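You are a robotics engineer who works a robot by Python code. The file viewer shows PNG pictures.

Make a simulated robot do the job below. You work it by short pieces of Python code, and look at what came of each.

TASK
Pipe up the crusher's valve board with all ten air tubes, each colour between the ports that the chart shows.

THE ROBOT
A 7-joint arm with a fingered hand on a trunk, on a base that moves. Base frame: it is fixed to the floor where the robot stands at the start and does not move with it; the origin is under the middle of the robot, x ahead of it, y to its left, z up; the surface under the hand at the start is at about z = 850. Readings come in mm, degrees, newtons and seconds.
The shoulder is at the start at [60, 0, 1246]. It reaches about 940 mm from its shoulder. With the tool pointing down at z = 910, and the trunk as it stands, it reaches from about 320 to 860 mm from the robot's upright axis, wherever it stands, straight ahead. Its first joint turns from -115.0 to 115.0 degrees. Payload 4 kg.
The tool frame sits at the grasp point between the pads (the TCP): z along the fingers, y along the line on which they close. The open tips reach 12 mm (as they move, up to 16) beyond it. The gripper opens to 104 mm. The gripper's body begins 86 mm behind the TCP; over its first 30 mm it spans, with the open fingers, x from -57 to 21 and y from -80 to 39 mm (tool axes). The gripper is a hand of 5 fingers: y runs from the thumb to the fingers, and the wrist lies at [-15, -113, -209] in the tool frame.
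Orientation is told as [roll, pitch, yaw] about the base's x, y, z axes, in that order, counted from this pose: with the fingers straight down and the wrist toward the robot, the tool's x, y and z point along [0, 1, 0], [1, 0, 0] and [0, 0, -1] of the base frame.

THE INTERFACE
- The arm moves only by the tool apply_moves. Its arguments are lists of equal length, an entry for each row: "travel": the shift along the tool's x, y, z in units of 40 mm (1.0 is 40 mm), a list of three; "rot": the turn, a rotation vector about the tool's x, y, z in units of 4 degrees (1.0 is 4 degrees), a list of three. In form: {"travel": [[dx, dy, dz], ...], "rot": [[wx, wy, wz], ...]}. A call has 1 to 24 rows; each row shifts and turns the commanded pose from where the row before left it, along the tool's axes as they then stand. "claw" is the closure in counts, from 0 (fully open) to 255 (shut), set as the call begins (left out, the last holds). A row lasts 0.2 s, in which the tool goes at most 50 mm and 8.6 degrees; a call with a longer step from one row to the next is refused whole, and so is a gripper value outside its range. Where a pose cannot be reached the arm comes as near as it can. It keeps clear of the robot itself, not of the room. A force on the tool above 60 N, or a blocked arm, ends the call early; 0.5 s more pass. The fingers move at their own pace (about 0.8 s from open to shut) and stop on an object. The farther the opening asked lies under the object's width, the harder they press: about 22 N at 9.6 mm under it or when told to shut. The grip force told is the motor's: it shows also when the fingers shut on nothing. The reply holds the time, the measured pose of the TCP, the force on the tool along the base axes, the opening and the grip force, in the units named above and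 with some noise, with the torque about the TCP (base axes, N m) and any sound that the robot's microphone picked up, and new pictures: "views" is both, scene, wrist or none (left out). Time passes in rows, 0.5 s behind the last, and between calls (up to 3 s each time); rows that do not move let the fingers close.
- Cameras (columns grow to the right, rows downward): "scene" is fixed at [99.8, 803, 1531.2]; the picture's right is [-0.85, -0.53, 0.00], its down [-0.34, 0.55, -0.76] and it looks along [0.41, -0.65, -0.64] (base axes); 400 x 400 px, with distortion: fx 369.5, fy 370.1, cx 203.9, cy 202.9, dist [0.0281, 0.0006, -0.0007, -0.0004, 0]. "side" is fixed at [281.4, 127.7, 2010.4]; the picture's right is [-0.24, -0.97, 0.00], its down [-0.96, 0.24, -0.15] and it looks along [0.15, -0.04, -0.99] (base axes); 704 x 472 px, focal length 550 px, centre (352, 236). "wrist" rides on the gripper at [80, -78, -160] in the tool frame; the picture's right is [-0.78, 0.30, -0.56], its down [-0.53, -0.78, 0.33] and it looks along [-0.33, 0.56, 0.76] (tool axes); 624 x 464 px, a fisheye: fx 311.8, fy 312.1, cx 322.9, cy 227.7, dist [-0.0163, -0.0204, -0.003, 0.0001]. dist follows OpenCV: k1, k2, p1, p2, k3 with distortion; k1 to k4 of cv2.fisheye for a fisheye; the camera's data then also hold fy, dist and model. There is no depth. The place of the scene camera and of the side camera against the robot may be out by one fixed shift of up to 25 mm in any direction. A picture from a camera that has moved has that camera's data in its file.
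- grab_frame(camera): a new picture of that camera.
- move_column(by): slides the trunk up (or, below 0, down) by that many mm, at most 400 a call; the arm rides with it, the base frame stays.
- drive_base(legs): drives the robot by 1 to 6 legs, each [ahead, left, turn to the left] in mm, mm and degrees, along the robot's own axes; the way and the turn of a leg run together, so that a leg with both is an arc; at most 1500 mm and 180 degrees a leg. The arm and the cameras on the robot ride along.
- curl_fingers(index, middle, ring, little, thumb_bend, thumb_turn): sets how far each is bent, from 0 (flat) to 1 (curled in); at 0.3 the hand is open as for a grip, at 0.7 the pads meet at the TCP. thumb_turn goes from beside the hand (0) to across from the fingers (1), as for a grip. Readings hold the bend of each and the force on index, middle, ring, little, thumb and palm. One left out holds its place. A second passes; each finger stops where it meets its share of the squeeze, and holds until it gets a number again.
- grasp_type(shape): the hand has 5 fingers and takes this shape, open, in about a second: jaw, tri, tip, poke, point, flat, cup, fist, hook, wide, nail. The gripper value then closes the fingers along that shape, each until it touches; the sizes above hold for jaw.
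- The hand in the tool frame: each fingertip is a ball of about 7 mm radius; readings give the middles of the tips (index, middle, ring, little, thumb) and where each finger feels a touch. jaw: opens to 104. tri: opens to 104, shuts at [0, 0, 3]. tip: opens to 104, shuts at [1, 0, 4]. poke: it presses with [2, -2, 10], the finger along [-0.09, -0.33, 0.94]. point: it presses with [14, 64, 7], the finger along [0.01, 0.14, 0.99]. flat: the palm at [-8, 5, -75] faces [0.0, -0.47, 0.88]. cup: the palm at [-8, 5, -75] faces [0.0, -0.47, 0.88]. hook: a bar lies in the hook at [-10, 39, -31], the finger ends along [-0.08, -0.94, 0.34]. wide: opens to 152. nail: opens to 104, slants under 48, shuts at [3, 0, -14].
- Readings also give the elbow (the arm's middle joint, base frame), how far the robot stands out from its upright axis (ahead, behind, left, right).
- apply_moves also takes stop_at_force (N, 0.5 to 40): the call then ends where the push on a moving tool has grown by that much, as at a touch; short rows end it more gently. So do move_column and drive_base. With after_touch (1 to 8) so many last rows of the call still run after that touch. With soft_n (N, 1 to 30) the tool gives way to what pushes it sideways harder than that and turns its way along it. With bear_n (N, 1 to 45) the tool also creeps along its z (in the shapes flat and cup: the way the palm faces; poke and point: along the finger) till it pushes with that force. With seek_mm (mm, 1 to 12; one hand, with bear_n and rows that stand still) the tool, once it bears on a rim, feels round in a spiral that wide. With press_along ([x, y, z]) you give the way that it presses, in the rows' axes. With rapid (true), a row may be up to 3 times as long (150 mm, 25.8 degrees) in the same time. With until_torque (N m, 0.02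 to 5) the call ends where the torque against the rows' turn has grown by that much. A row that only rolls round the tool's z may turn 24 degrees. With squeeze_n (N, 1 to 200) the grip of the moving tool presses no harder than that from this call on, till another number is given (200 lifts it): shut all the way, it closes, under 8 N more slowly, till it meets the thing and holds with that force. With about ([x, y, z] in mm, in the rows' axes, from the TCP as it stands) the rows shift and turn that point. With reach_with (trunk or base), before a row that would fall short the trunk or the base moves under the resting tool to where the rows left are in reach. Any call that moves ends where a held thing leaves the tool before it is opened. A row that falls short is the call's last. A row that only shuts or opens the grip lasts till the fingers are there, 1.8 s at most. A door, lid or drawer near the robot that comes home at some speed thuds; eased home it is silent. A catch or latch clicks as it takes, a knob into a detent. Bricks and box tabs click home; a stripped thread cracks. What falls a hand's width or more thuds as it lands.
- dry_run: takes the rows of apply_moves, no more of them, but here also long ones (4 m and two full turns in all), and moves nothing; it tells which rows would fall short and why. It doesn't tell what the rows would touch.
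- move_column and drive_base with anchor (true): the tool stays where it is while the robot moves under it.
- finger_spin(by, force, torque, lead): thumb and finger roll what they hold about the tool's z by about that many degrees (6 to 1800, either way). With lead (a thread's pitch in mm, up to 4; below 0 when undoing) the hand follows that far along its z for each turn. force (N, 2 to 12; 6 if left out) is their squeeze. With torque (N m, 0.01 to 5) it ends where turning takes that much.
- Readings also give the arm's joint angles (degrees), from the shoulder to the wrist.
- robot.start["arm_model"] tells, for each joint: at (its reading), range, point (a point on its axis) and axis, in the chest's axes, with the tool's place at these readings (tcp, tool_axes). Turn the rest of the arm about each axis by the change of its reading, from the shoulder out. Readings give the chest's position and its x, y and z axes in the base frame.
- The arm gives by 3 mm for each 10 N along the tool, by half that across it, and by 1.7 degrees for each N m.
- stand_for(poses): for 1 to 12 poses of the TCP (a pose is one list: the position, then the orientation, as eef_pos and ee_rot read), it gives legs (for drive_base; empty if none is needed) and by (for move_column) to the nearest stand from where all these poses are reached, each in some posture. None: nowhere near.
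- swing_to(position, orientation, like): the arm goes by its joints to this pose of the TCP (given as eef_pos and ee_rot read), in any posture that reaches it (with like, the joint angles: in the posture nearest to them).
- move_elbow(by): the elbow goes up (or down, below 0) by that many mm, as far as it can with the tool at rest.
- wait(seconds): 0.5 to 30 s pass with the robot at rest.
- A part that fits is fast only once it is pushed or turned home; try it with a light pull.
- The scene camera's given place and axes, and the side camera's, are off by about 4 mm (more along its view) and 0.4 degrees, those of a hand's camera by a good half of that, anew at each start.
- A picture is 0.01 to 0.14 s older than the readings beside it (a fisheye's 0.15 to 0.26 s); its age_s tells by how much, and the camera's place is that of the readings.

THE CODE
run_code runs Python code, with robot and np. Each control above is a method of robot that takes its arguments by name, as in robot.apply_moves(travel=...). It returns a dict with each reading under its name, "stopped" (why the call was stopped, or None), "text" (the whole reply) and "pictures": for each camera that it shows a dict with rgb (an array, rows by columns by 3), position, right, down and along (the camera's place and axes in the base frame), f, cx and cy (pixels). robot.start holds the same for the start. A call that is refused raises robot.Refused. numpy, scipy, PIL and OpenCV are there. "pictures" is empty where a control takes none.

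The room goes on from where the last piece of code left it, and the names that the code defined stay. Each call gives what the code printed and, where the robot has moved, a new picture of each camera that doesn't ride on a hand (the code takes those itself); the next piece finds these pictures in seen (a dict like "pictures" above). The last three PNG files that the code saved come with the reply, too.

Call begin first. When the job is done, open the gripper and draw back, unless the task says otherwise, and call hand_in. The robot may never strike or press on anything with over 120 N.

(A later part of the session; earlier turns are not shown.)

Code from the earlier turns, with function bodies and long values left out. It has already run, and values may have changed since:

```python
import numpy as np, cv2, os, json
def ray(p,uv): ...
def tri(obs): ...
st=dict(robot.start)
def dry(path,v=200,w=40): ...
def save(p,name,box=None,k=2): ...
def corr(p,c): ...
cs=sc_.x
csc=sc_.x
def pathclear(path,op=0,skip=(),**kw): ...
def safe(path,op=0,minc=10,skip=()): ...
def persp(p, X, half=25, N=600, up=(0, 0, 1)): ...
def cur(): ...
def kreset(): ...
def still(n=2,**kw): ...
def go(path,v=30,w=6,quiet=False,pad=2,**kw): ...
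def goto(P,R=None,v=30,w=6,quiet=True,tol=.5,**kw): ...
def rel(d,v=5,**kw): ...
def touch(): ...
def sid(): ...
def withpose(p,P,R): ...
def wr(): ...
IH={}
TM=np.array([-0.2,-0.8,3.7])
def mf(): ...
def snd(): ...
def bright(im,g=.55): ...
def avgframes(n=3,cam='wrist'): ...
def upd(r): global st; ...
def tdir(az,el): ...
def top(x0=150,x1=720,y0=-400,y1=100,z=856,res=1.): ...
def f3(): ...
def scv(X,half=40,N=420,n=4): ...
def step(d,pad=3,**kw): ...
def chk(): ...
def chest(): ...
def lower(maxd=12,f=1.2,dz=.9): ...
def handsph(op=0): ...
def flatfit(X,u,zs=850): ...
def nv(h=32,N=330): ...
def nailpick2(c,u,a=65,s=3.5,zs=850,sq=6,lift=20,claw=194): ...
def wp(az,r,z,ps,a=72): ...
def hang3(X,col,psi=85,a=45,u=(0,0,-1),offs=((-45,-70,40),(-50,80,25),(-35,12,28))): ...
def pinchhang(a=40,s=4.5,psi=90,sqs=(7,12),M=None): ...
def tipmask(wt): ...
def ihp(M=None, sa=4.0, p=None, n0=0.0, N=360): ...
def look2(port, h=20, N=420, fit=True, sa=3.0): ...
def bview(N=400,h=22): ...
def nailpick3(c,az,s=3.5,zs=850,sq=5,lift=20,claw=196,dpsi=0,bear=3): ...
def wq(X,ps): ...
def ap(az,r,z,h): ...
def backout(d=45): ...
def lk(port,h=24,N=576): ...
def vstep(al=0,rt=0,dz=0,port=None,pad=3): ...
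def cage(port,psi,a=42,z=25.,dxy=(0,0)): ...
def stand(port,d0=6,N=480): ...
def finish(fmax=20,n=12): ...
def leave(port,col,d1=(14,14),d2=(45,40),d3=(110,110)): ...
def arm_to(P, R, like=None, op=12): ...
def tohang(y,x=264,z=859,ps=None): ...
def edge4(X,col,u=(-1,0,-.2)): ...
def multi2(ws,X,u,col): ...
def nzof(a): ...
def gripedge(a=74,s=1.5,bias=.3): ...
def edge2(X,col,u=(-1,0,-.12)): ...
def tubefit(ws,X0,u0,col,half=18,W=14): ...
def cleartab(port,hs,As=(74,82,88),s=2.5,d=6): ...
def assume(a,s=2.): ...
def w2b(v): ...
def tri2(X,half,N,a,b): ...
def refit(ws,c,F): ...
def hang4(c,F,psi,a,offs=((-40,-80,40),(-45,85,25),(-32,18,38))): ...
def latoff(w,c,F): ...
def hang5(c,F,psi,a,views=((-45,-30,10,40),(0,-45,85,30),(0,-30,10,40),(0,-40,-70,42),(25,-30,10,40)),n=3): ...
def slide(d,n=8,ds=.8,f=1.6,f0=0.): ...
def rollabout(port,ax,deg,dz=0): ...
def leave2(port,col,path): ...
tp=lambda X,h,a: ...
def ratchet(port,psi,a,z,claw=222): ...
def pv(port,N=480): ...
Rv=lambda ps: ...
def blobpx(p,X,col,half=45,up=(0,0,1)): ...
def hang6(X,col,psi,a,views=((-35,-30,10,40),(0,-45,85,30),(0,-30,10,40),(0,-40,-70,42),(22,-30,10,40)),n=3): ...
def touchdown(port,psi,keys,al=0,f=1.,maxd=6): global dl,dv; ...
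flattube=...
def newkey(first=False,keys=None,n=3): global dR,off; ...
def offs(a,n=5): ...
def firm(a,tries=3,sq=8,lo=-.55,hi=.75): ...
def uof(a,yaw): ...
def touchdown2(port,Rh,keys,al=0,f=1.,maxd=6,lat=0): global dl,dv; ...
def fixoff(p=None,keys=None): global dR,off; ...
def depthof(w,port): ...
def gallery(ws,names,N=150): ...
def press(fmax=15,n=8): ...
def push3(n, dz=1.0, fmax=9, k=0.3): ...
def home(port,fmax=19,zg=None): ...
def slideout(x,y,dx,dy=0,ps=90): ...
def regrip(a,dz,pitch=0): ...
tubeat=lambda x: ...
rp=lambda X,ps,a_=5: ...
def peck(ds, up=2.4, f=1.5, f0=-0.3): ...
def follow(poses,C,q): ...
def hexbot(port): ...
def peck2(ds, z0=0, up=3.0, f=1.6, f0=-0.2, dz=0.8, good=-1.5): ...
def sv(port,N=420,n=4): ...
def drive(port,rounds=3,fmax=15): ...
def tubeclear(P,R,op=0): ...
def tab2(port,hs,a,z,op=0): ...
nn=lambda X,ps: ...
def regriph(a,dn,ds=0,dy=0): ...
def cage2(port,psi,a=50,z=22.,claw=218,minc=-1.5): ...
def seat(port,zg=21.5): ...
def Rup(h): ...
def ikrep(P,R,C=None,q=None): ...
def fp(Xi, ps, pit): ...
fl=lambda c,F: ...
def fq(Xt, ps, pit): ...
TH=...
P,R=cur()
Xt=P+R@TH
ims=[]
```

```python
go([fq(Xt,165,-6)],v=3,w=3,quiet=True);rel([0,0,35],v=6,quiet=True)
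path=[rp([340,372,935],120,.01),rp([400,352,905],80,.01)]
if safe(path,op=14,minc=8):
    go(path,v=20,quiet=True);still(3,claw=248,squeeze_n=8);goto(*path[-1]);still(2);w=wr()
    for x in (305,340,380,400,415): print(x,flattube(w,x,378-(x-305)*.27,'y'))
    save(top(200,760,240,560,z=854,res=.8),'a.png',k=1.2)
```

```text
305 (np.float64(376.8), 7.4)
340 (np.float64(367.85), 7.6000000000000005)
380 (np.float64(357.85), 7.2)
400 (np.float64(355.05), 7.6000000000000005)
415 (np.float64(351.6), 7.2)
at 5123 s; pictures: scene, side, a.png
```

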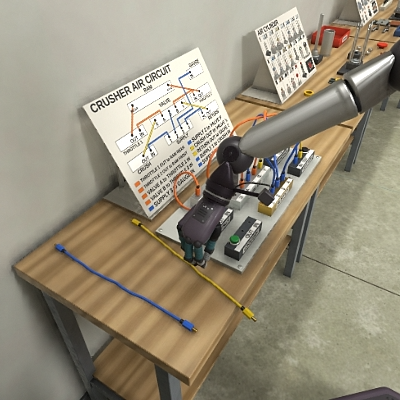

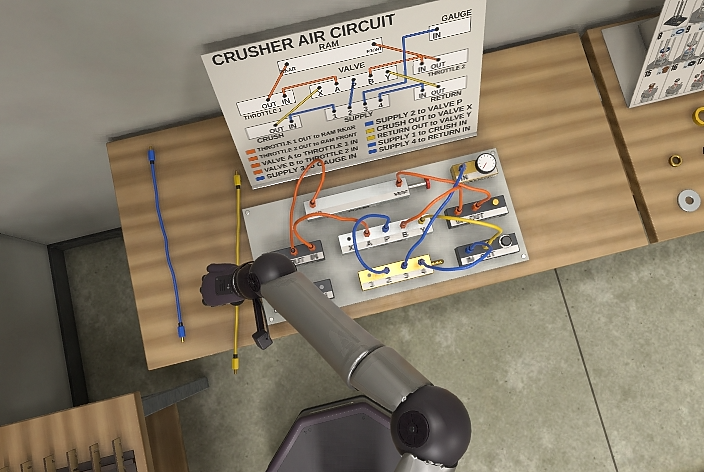

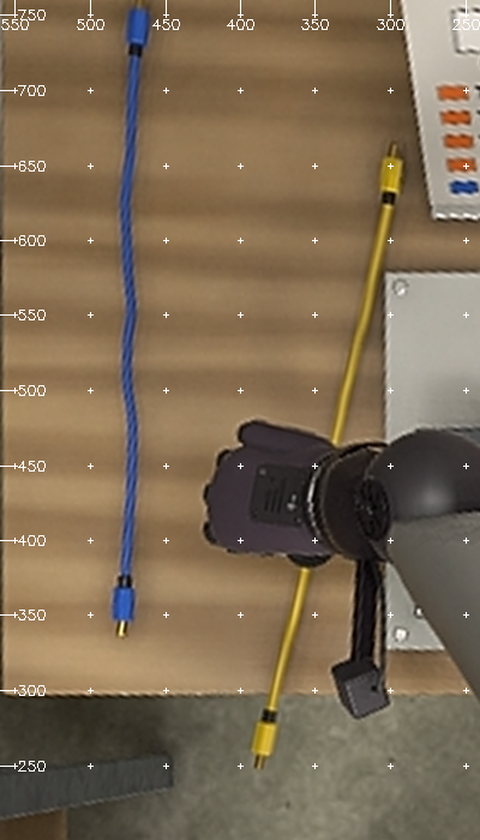

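```python
slideout(400,354.8,-70,17,ps=77)
goto(*rp([310,378,905],80,.01),v=15);still(4);w1=wr()
save(np.hstack([bright(persp(w1,[260,388,835],90,500)['rgb'],.8),scv([260,388,835],90,500)['rgb']]),'a.png',k=1)
```

```text
t 5127.7 pos [399.3, 355.9, 862.9] rot [0.3, 0.0, 77.0] F [0.2, 0.6, -0.8] T [-0.02, 0.02, 0.01] w 4.2 ff [0.1, 0.1, 0.0, 0.0, 0.1, 0.0] stop stopped in row 8: the force on the tool changed by as much as was asked; the commanded pose now lies on the row's line, as far along as the tool got ["joints allow a turn about the tool's z of: [100.0, -110.0]", "stopped in row 8: the force on the tool changed by as much as was asked; the commanded pose now lies on the row's line, as far along as the tool got"]
touch at [399.3 355.9 862.9] [ 0.2  0.6 -0.8]
end [329.6 371.9 862.2] [ 1.1 -0.1  2.7]
at 5138 s; pictures: scene, side, a.png
```

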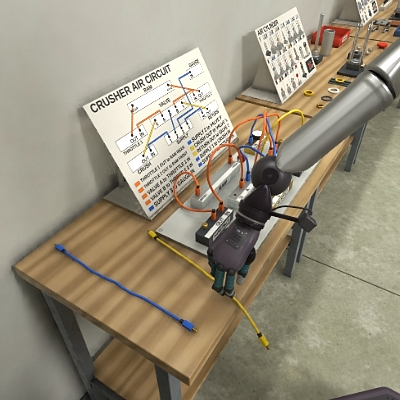

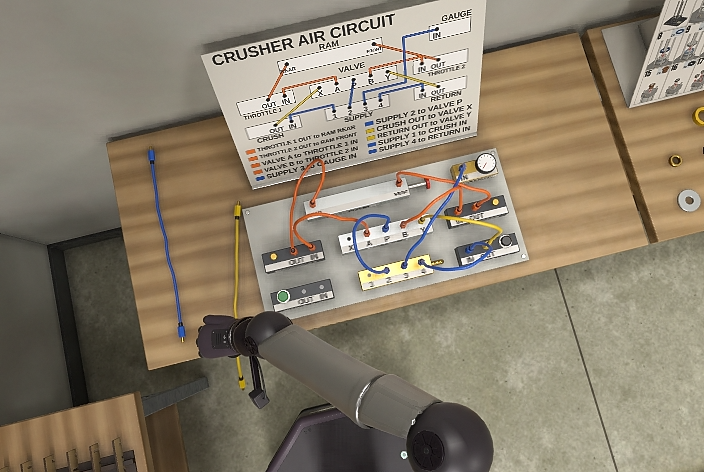

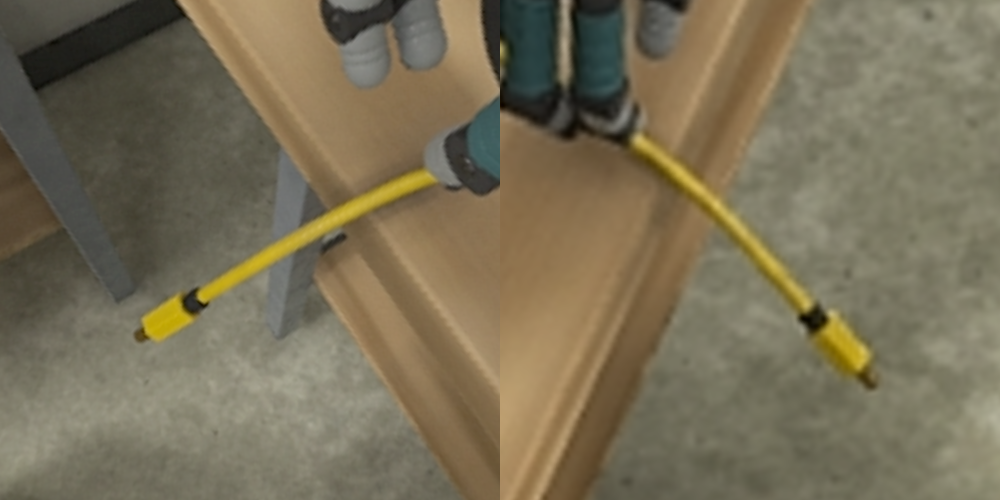

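```python
Xp,er=tri([(persp(w1,[260,388,835],90,500),[166,317]),(scv([260,388,835],90,500),[342,345])]);print(Xp,er)
poses=[rp([385,410,905],80,.01),rp([385,425,890],60,.01),rp([385,325,905],100,.01),rp([385,335,900],170,.01)]
ws=[]
if safe(poses[:3],op=12,minc=8):
    for P,R in poses[:3]: goto(P,R,v=20);still(2);ws.append(wr())
ws2=ws+[w1,corr(avgframes(4,'scene'),csc)]
for x in (285,310,335,360,390):
    try: tubefit(ws2,[x,378-(x-305)*.24,858],[1,-.24,0],'y',half=10)
    except Exception as e: print(x,e)
save(np.hstack([bright(persp(w,[340,370,858],70,400)['rgb'],.8) for w in ws]),'a.png',k=1)
```

```text
[222.6 392.8 796.8] [1.886728955136539, 2.037754179264895]
tube [284.  378.7 845.1] az -11.1 el 29.8 n 36 rms 0.50 dia 6.0
tube [309.2 373.4 856. ] az -11.5 el 14.2 n 42 rms 0.54 dia 7.0
tube [333.8 365.9 861.2] az -18.3 el 10.5 n 29 rms 0.30 dia 7.4
tube [359.  360.8 865.1] az -7.1 el 11.2 n 35 rms 0.41 dia 7.2
tube [389.6 356.  864.4] az -15.1 el 5.5 n 23 rms 0.49 dia 7.0
at 5145 s; pictures: scene, side, a.png
```

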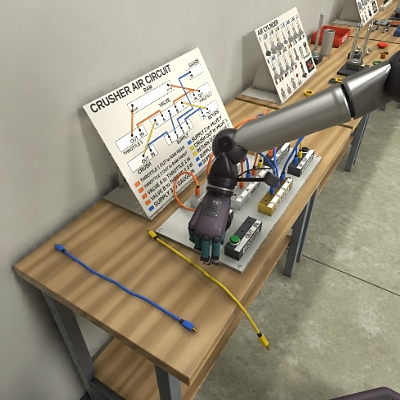

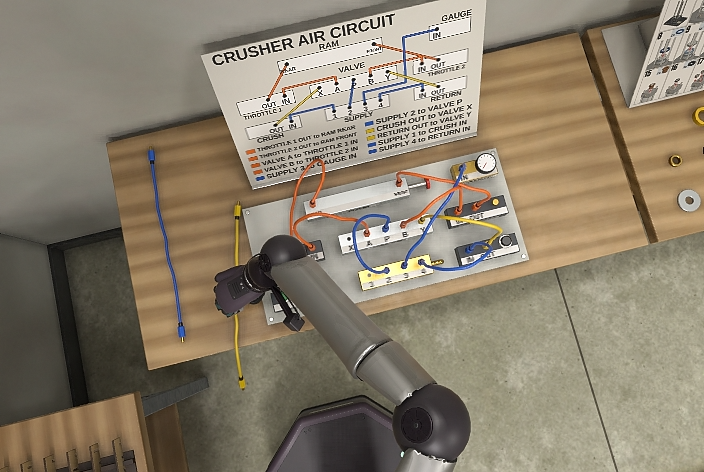

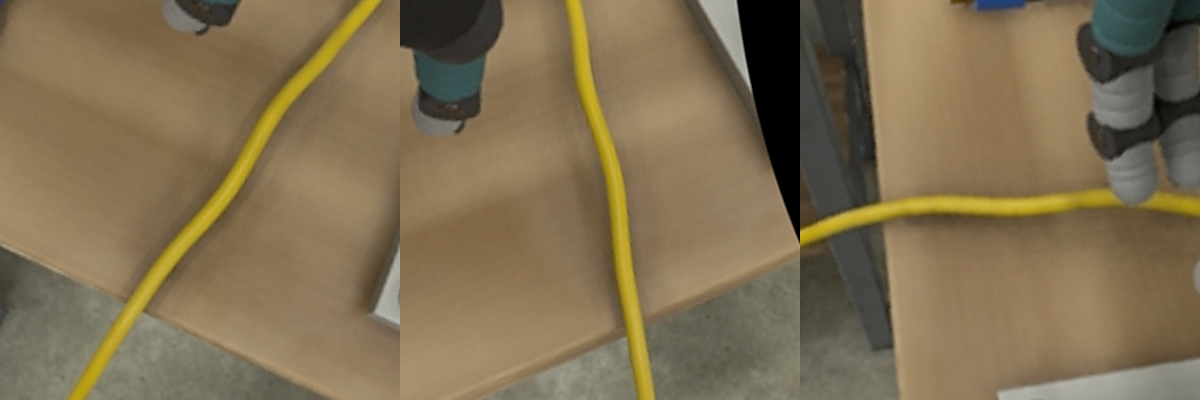

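```python
Xr=np.array([372,358.6,858.])
path=[rp(Xr+[0,0,35],78,.01),rp(Xr+[0,0,4],78,.01)]
if safe(path,op=11,minc=2):
    go(path[:1],v=15,quiet=True);goto(*path[1],v=6,tol=.4)
    lower(8,f=1.5,dz=.9);step([0,0,.8],pad=1);print(cur()[0]+cur()[1]@TM,mf())
    still(8,claw=252,squeeze_n=8);f3();ims=[bright(persp(wr(),Xr,45,400)['rgb'],.8)]
    rel([8,-2,30],v=5,quiet=True);f3();ims.append(bright(persp(wr(),Xr+[8,-2,30],45,400)['rgb'],.8))
    save(np.hstack(ims+[scv([360,360,860],170,400)['rgb']]),'a.png',k=1)
```

```text
lowered 4.5 [0.3, 0.1, 0.4, 1.0, 4.6] [ 0.3 -1.1  4.3]
[371.8 358.6 858.3] [ 0.8 -0.2  3. ]
bend [0.69, 0.71, 0.7] ff [0.1, 0.0, 4.2] tips [[10.1, 2.9, 3.9], [-9.5, 1.8, 3.9], [-1.1, -6.7, 4.3]] ['touch: [-, -, -, -, [3.0, -11.1, 12.9]]'] F [-1.4, -1.1, 4.8]
bend [0.69, 0.71, 0.7] ff [0.1, 0.1, 0.0] tips [[10.1, 2.9, 3.9], [-9.5, 1.8, 3.9], [-0.4, -7.0, 4.2]] [] F [-0.1, 0.0, -0.8]
at 5158 s; pictures: scene, side, a.png
```

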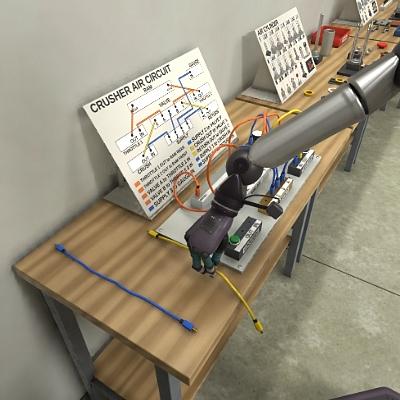

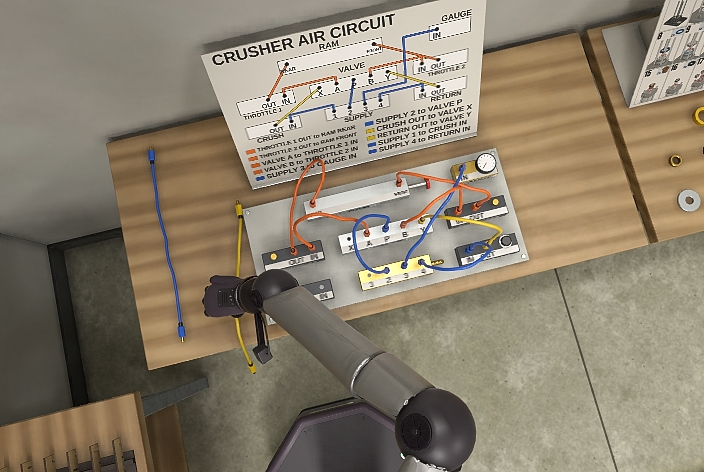

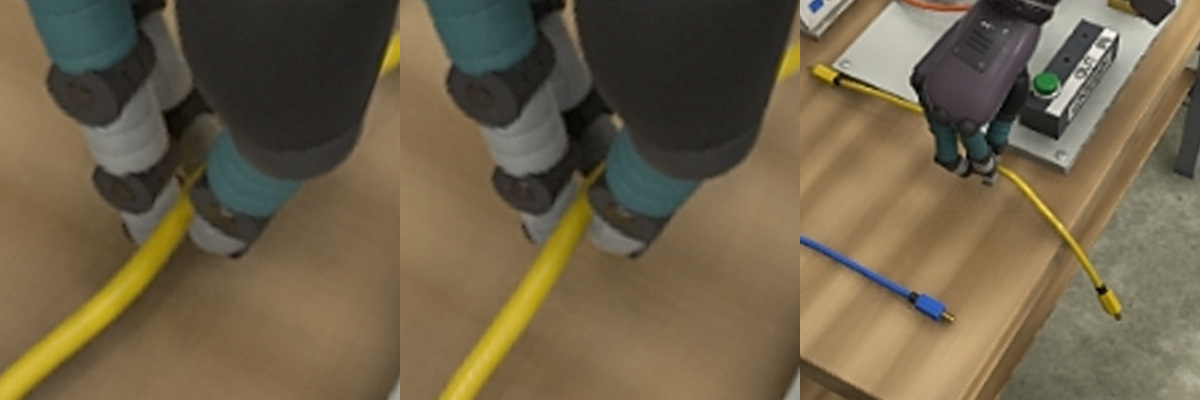

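```python
path=[rp([395,375,940],82,.01),rp([420,395,1000],86,.01),rp([460,400,1030],90,.01)]
if safe(path,op=0,minc=10):
    go(path,v=8,quiet=True);still(4)
w=wr();save(np.hstack([scv([450,400,930],200,560)['rgb'],bright(persp(w,[380,400,900],130,560)['rgb'],.8)]),'a.png',k=1)
```

```text
at 5165 s; pictures: scene, side, a.png
```

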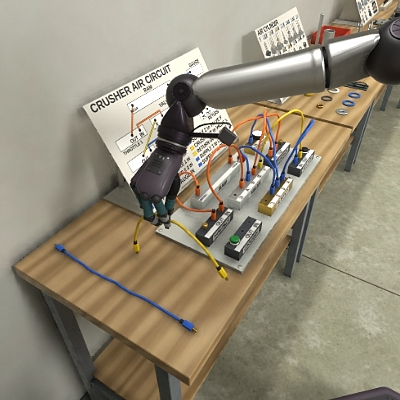

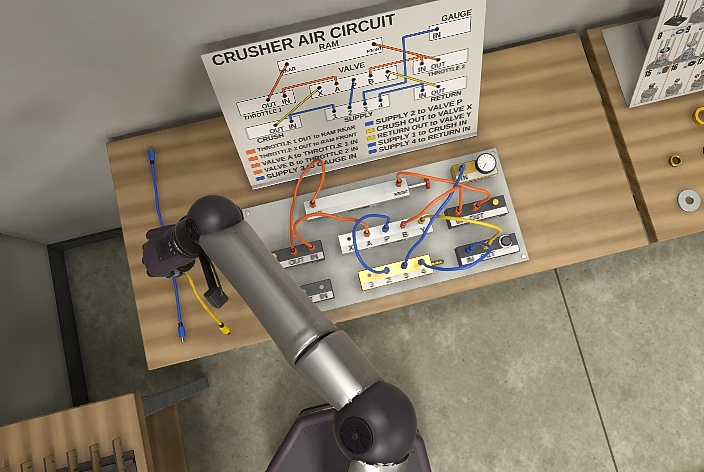

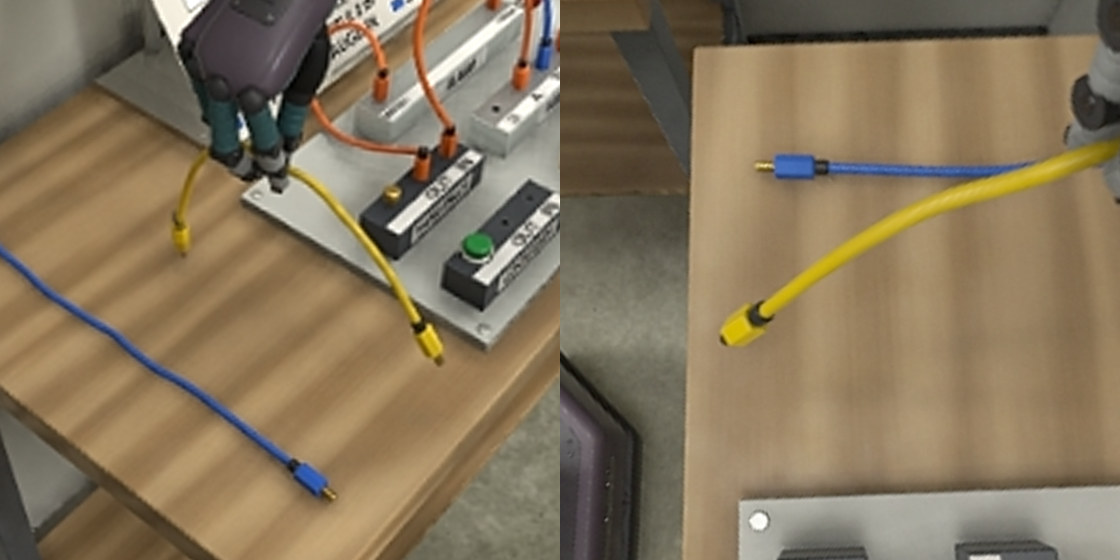

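```python
sc_=corr(avgframes(8,'scene'),csc);sd_=corr(avgframes(4,'side'),cs);w=withpose(avgframes(2),*cur())
v1=persp(sc_,[450,400,930],200,560);v2=persp(w,[380,400,900],130,560)
Xn,er=tri([(v1,[428,341]),(v2,[182,327])]);print(Xn,er)
d=ray(v1,[181,237])[0];cand=[v1['position']+d*t for t in (750,800,850,900)];print(np.round(cand))
save(np.hstack([persp(sc_,cand[2],50,400)['rgb'],persp(sc_,Xn,50,400)['rgb'],bright(w['rgb'][32:432],.8)]),'a.png',k=1)
```

```text
[338.4 374.2 925.3] [0.03995592232903212, 0.06611698530183639]
[[491. 454. 989.]
 [516. 430. 953.]
 [542. 407. 917.]
 [567. 383. 881.]]
at 5169 s; pictures: a.png
```

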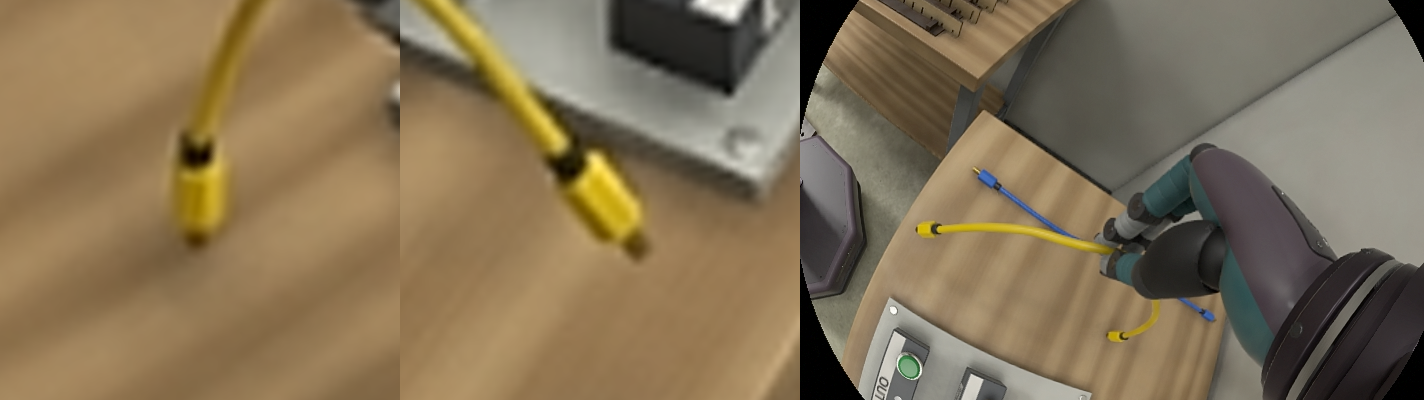

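```python
path=[rp([520,410,1020],92,.01),rp([520,410,965],92,.01)]
ims=[]
if safe(path,op=0,minc=10):
    go(path,v=8,quiet=True);still(2);ims.append(scv([470,400,900],150,450)['rgb'])
    go([rp([480,410,955],92,.01)],v=6,quiet=True);still(2);ims.append(scv([470,400,900],150,450)['rgb'])
    ims.append(bright(persp(wr(),[400,390,880],90,450)['rgb'],.8))
save(np.hstack(ims),'a.png',k=1)
```

```text
at 5176 s; pictures: scene, side, a.png
```

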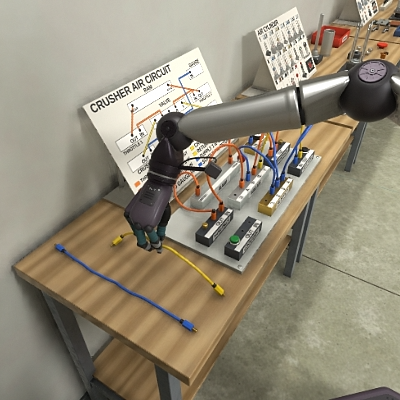

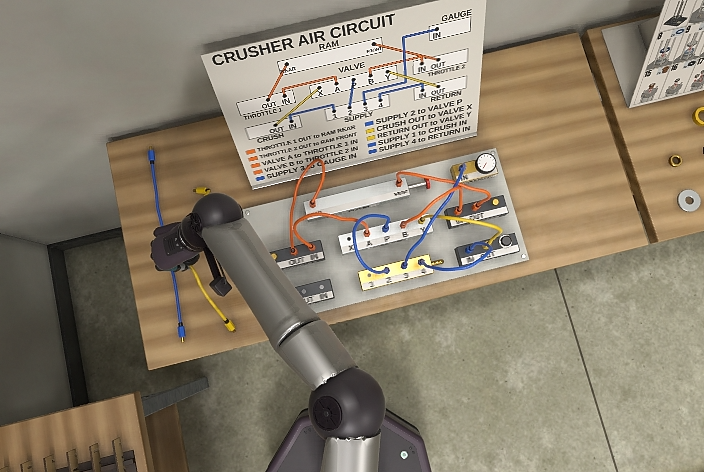

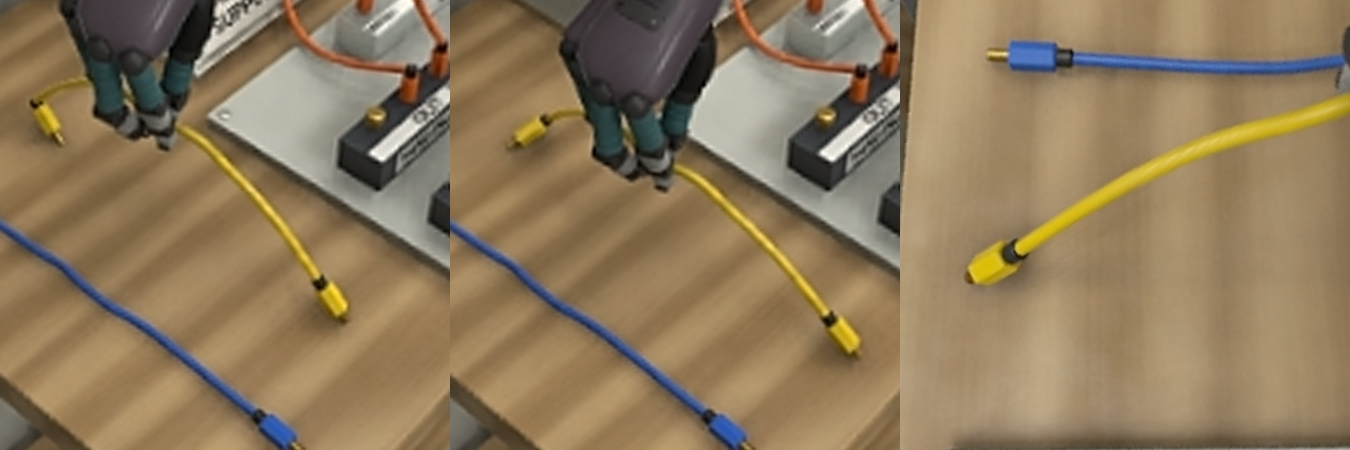

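```python
path=[rp([470,420,1045],92,.01),rp([460,425,1050],150,.01),rp([445,425,1050],200,.01),rp([430,420,1050],250,.01)]
print(dry(path+[rp([360,400,1020],250,.01),rp([400,380,880],250,.01)]),pathclear(path,0,()))
print(np.round(st['joint angles']))
```

```text
would fall short: row 3, 4, 5, 6, 7, 8, 9 (row 3: joint 4 at its end (1 is at the shoulder); short by 3.0 mm and 19.0 degrees; another posture of the arm reaches the last pose; with reach_with the robot looks for a place from which the rows are in reach)
fingertips at the last pose, as now bent (base frame): [[408.0, 373.0, 880.0], [391.0, 380.0, 880.0], [378.0, 392.0, 949.0], [367.0, 397.0, 954.0], [402.0, 385.0, 880.0]] (112.7, 'index', 'table', [478.0, 412.0, 974.0])
[ 16.  84.  60.  45. -25.  64. -83.]
at 5176 s; pictures: scene, side
```

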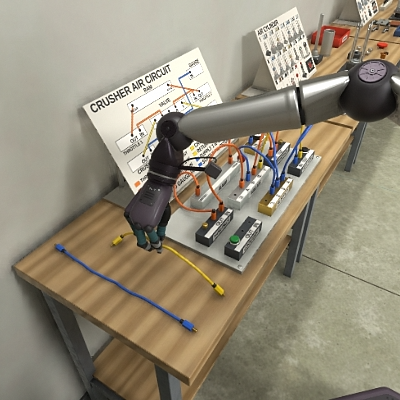

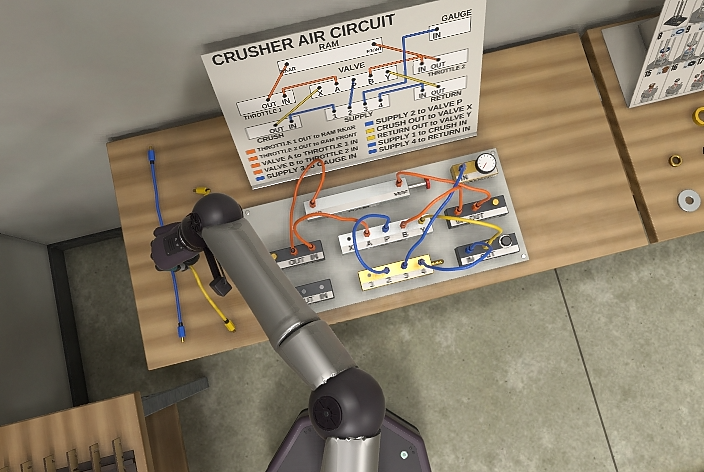

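```python
path=[rp([470,420,1070],90,.01),rp([450,430,1075],40,.01),rp([440,430,1075],-10,.01),rp([430,420,1075],-50,.01),rp([420,410,1075],-75,.01)]
print(dry(path+[rp([350,400,1020],-75,.01),rp([400,390,880],-75,.01)]),pathclear(path,0,()))
q=np.array(st['joint angles'])
for P,R in path+[rp([350,400,1020],-75,.01),rp([400,390,880],-75,.01)]:
    r=ikrep(P,R,q=q);print(r)
    if r: q=r[1]
```

```text
every row is in reach
fingertips at the last pose, as now bent (base frame): [[411.0, 389.0, 880.0], [392.0, 385.0, 880.0], [375.0, 387.0, 949.0], [363.0, 385.0, 954.0], [399.0, 396.0, 880.0]] (114.2, 'index', 'table', [478.0, 412.0, 975.0])
(49, [15, 68, 49, 51, -8, 66, -81], [169, 181, 1366])
(66, [12, 48, 32, 82, -7, 23, -30], [108, 212, 1473])
(60, [-34, 42, -20, 88, -16, 21, 46], [50, 394, 1498])
(62, [-50, 53, -41, 78, -5, 47, 78], [36, 478, 1448])
(48, [-52, 62, -51, 68, 7, 67, 91], [46, 506, 1403])
(52, [-60, 60, -51, 86, 8, 55, 95], [6, 529, 1410])
(58, [-54, 84, -54, 71, 25, 51, 92], [61, 545, 1274])
at 5176 s; pictures: scene, side
```

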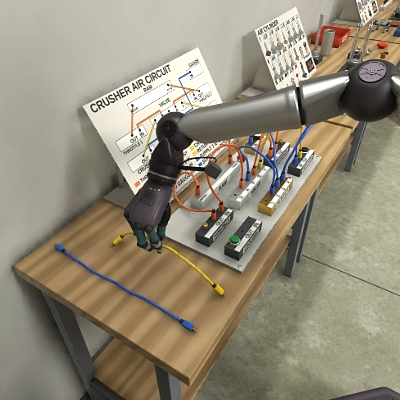

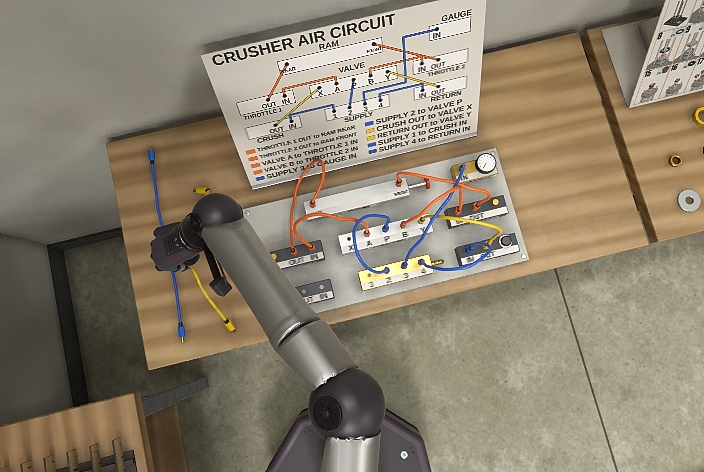

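```python
if safe(path,op=0,minc=10):
    go(path[:1],v=8,quiet=True);go(path[1:],v=8,w=3.5,quiet=True);still(6)
chk();w=wr();save(np.hstack([scv([420,410,960],200,560)['rgb'],persp(sid(),[420,410,960],200,560,up=(1,0,0))['rgb']]),'a.png',k=1);save(bright(w['rgb'],.8),'b.png',k=1)
```

```text
ff [0.1, 0.0, 0.1] tips [[10.1, 2.9, 3.9], [-9.5, 1.8, 3.9], [-0.7, -7.1, 4.4]] F [ 0.1  0.1 -0.5] q [-47.0, 57.0, -40.0, 68.0, -4.0, 67.0, 98.0]
at 5194 s; pictures: scene, side, a.png, b.png
```

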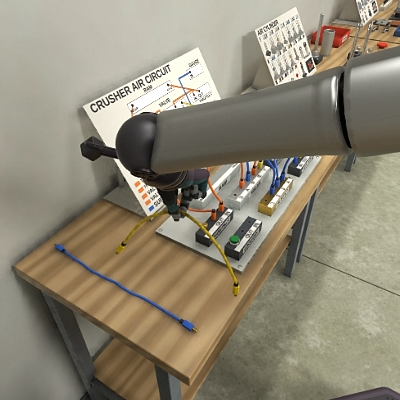

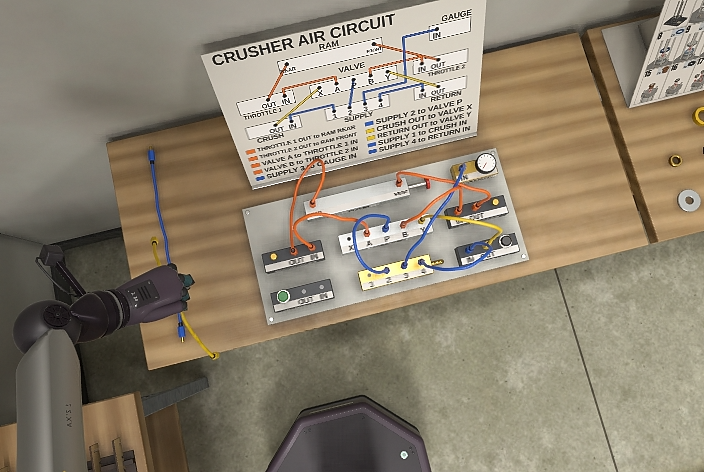

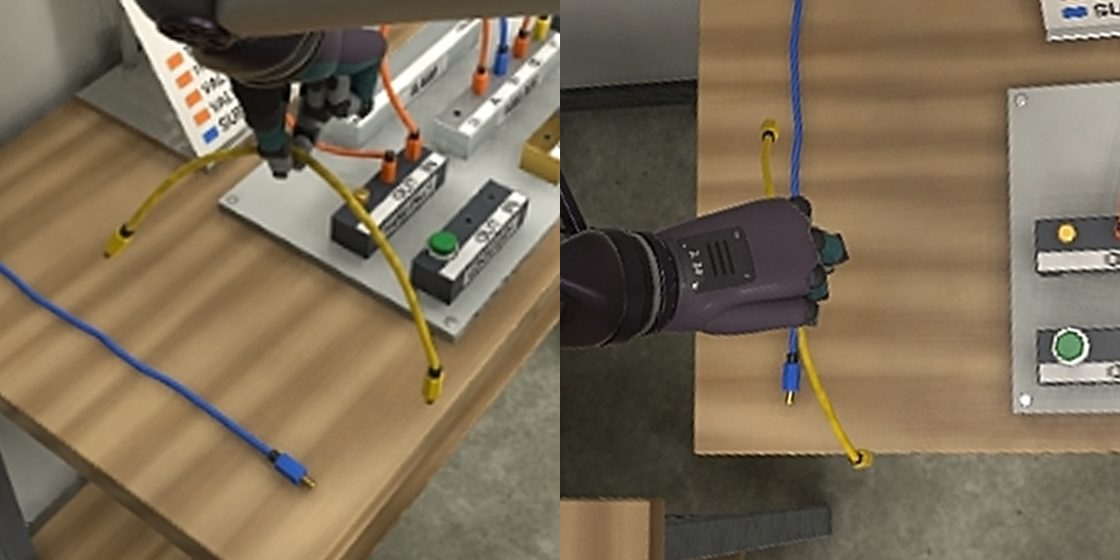

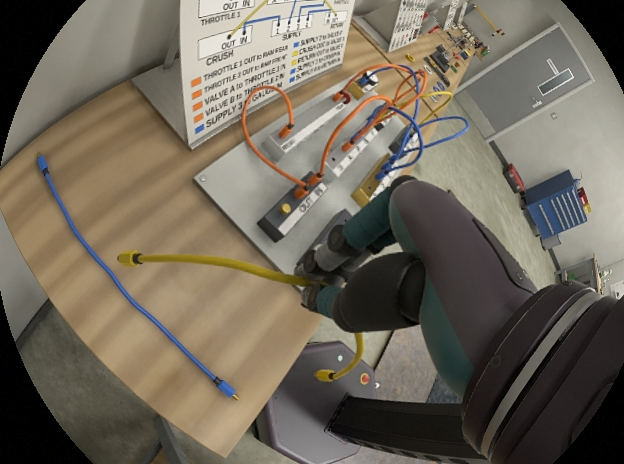

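```python
path=[rp([400,385,1070],-92,.01),rp([380,380,1020],-92,.01),rp([380,380,965],-92,.01)]
if safe(path+[rp([400,378,868],-92,.01)],op=0,minc=8):
    go(path,v=7,w=3,quiet=True);still(4)
chk();w=wr();save(np.hstack([scv([380,390,880],180,560)['rgb'],persp(sid(),[380,390,880],180,560,up=(1,0,0))['rgb']]),'a.png',k=1);save(bright(w['rgb'],.8),'b.png',k=1)
```

```text
ff [0.0, 0.0, 0.0] tips [[10.1, 2.9, 3.9], [-9.5, 1.8, 3.9], [-0.7, -7.1, 4.4]] F [-0.2  0.4 -0.6] q [-46.0, 68.0, -39.0, 71.0, 3.0, 64.0, 113.0]
at 5200 s; pictures: scene, side, a.png, b.png
```

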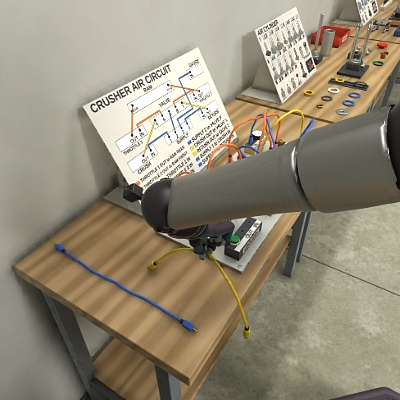

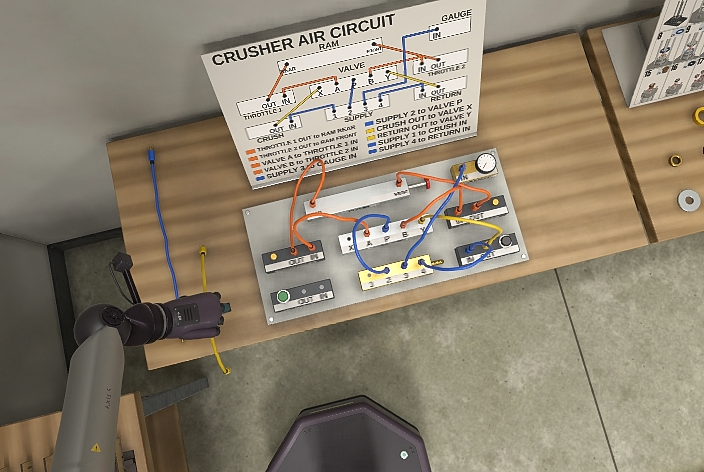

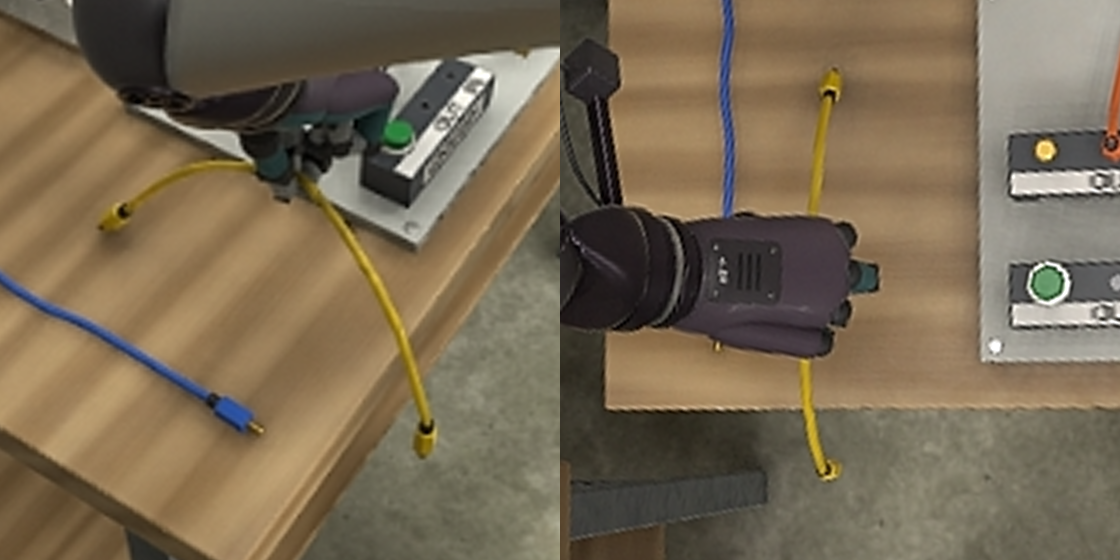

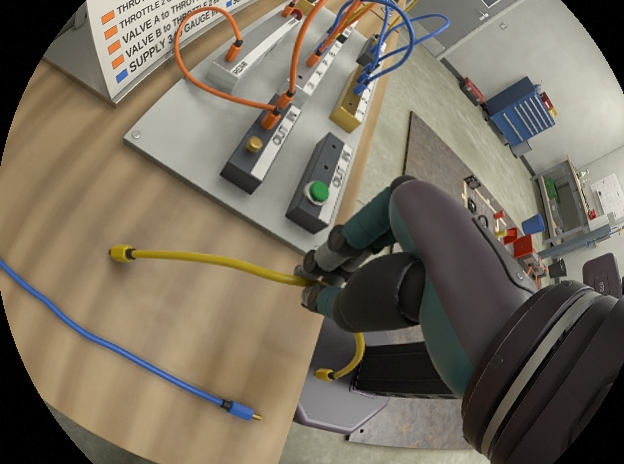

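```python
path=[rp([400,380,925],-92,.01),rp([418,380,885],-92,.01),rp([420,380,868],-92,.01)]
if safe(path,op=0,minc=8):
    go(path,v=6,w=3,quiet=True);still(4)
w=wr();save(np.hstack([scv([380,390,860],180,560)['rgb'],persp(sid(),[380,390,860],200,560,up=(1,0,0))['rgb']]),'a.png',k=1);save(bright(w['rgb'],.8),'b.png',k=1)
```

```text
at 5205 s; pictures: scene, side, a.png, b.png
```

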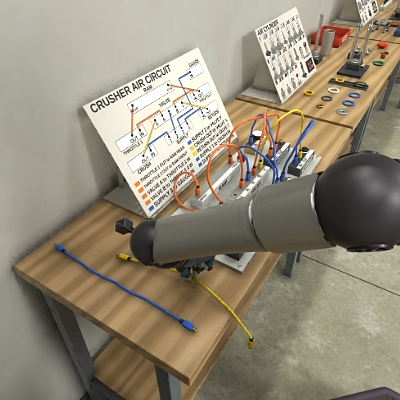

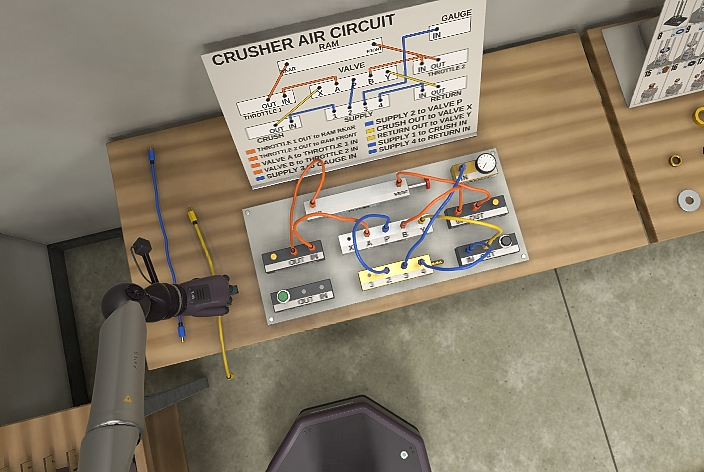

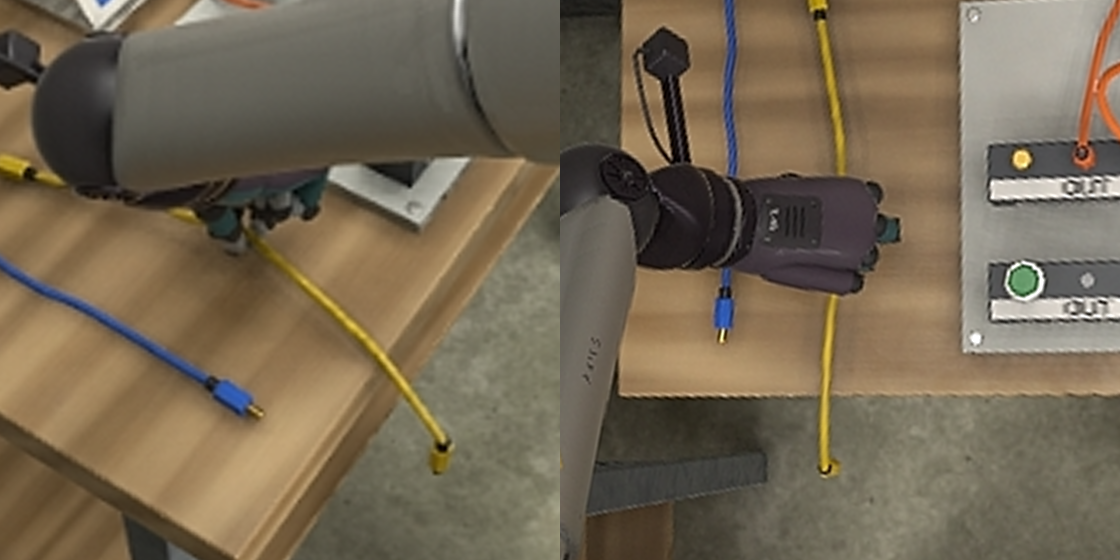

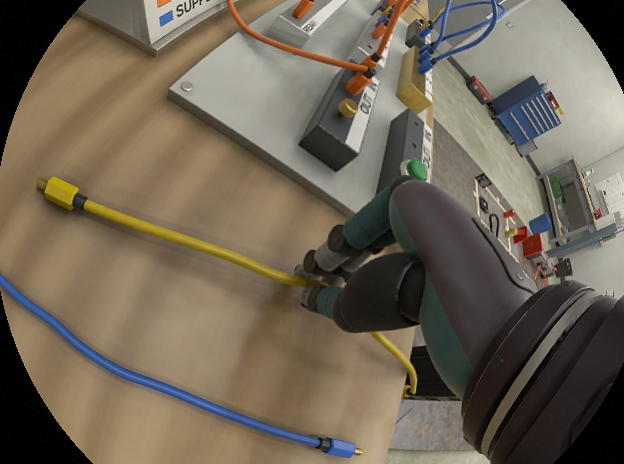

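```python
go([rp([421,380,861.5],-92,.01)],v=3,quiet=True);print(mf())
for c_ in (240,225,205): still(3,claw=c_,squeeze_n=12)
rel([0,0,50],v=8,quiet=True)
path=[rp([380,385,980],-60,.01),rp([330,390,1000],0,.01),rp([300,390,1000],60,10)]
if safe(path,op=12,minc=20): go(path,v=25,quiet=True);still(3)
wa=wr();chk()
va=persp(wa,[235,402,785],70,450);vb=scv([235,402,785],70,450);save(np.hstack([bright(va['rgb'],.8),vb['rgb']]),'a.png',k=1)
```

```text
[ 0.3 -0.3 -0.5]
ff [0.1, 0.0, 0.1] tips [[8.4, 17.0, 4.5], [-9.3, 17.1, 4.8], [0.0, -19.0, 3.2]] F [-0.   0.3  0.2] q [-31.0, 42.0, -30.0, 116.0, -76.0, -40.0, 36.0]
at 5219 s; pictures: scene, side, a.png
```

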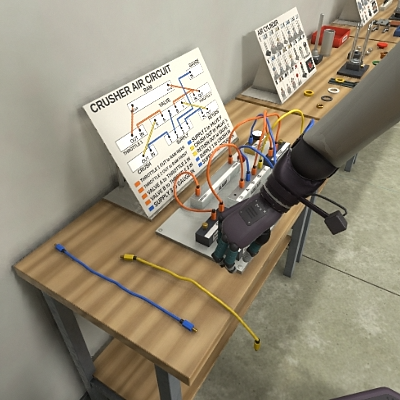

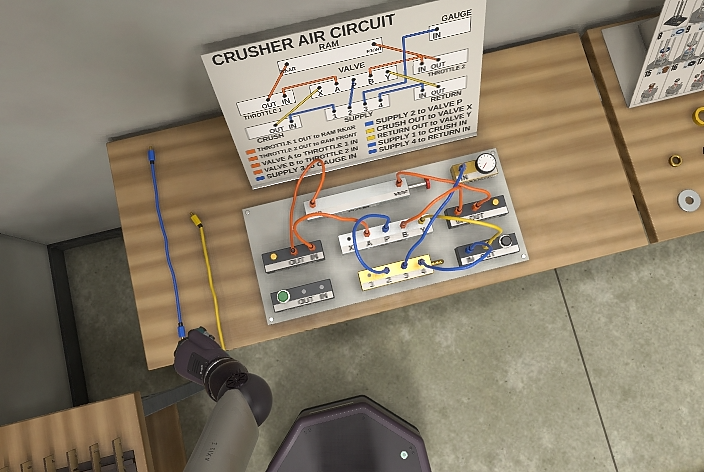

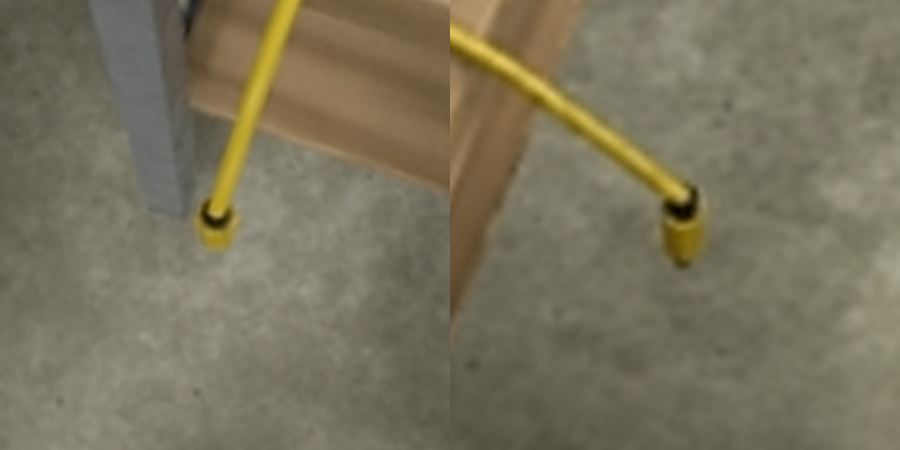

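```python
Xh,er=tri([(va,[217,229]),(vb,[234,231])]);print(Xh,er)
P2,R2=rp([230,398,1000],95,76)
ok=arm_to(P2,R2,like=[31.,71,25,138,-51,-73,-118]);print(ok,st['eef_pos'],st['elbow'])
if ok:
    path=[rp([190,398,960],95,76),rp([165,400,890],95,76),rp([165,400,835],95,76)]
    if safe(path,op=12,minc=20): go(path,v=25,quiet=True)
    print(st['joint angles'],st['elbow'],chest()[0])
```

```text
[232.  403.7 785.8] [2.1805744476478597, 2.1781383364896656]
q [36.0, 74.0, 28.0, 137.0, -52.0, -70.0, -120.0]
True [226.0, 396.7, 1000.7] [126.0, 66.2, 1337.8]
[32.5, 106.6, 13.4, 117.5, -65.2, -80.7, -128.4] [134.5, 80.7, 1145.7] [-206.2  263.4 1244.7]
at 5226 s; pictures: scene, side
```

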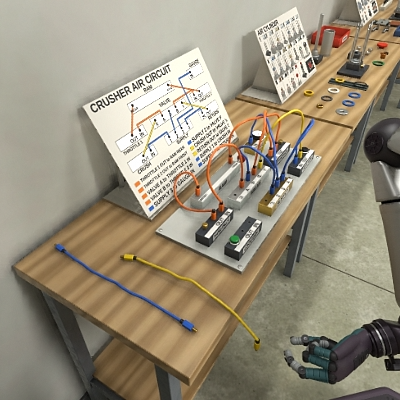

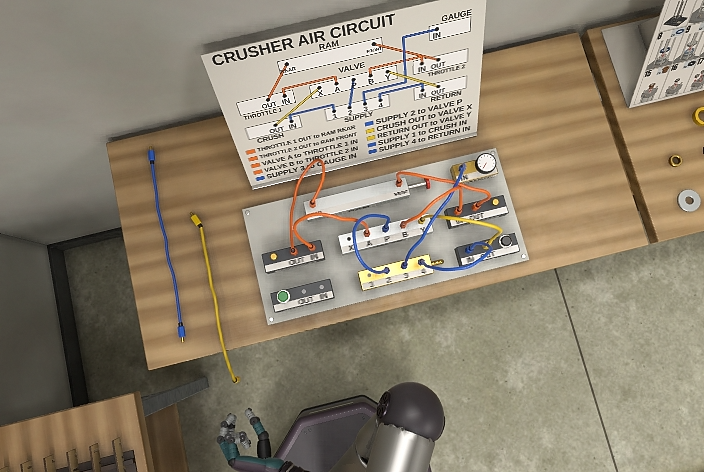

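```python
upd(robot.move_column(by=-50,anchor=True));kreset();still(2)
ims=hang6(Xh,'y',97,76)
if ims is not None:
    print(IH['ec'],IH['eF'][:,2]);save(np.hstack(ims) if isinstance(ims,list) else ims,'a.png',k=1)
```

```text
Traceback (most recent call last):
  File "code650", line 2, in <module>
    ims=hang6(Xh,'y',97,76)
  File "code391", line 12, in hang6
    IH['ws']=ws;c,F,_=multi(ws,X,(0,0,-1),col);ims=refit(ws,c,F);F=IH['eF'];print('flats az',np.degrees(np.arctan2(F[1,0],F[0,0]))%60);return ims
                      ~~~~~^^^^^^^^^^^^^^^^^^^
  File "code121", line 14, in multi
    fs.append(fitplug(w,X,F0,prior=pr,rounds=2))
              ~~~~~~~^^^^^^^^^^^^^^^^^^^^^^^^^^
  File "code41", line 36, in fitplug
    dil=ndi.binary_dilation(sil,iterations=k);B=cv2.inpaint(np.ascontiguousarray(I),dil.astype(np.uint8),2,cv2.INPAINT_TELEA).astype(float)
                                                ^^^^^^^^^^^^^^^^^^^^^^^^^^^^^^^^^^^^^^^^^^^^^^^^^^^^^^^^^^^^^^^^^^^^^^^^^^^^^^^^^^^^
AttributeError: 'NoneType' object has no attribute 'astype'
at 5241 s; pictures: scene, side
```

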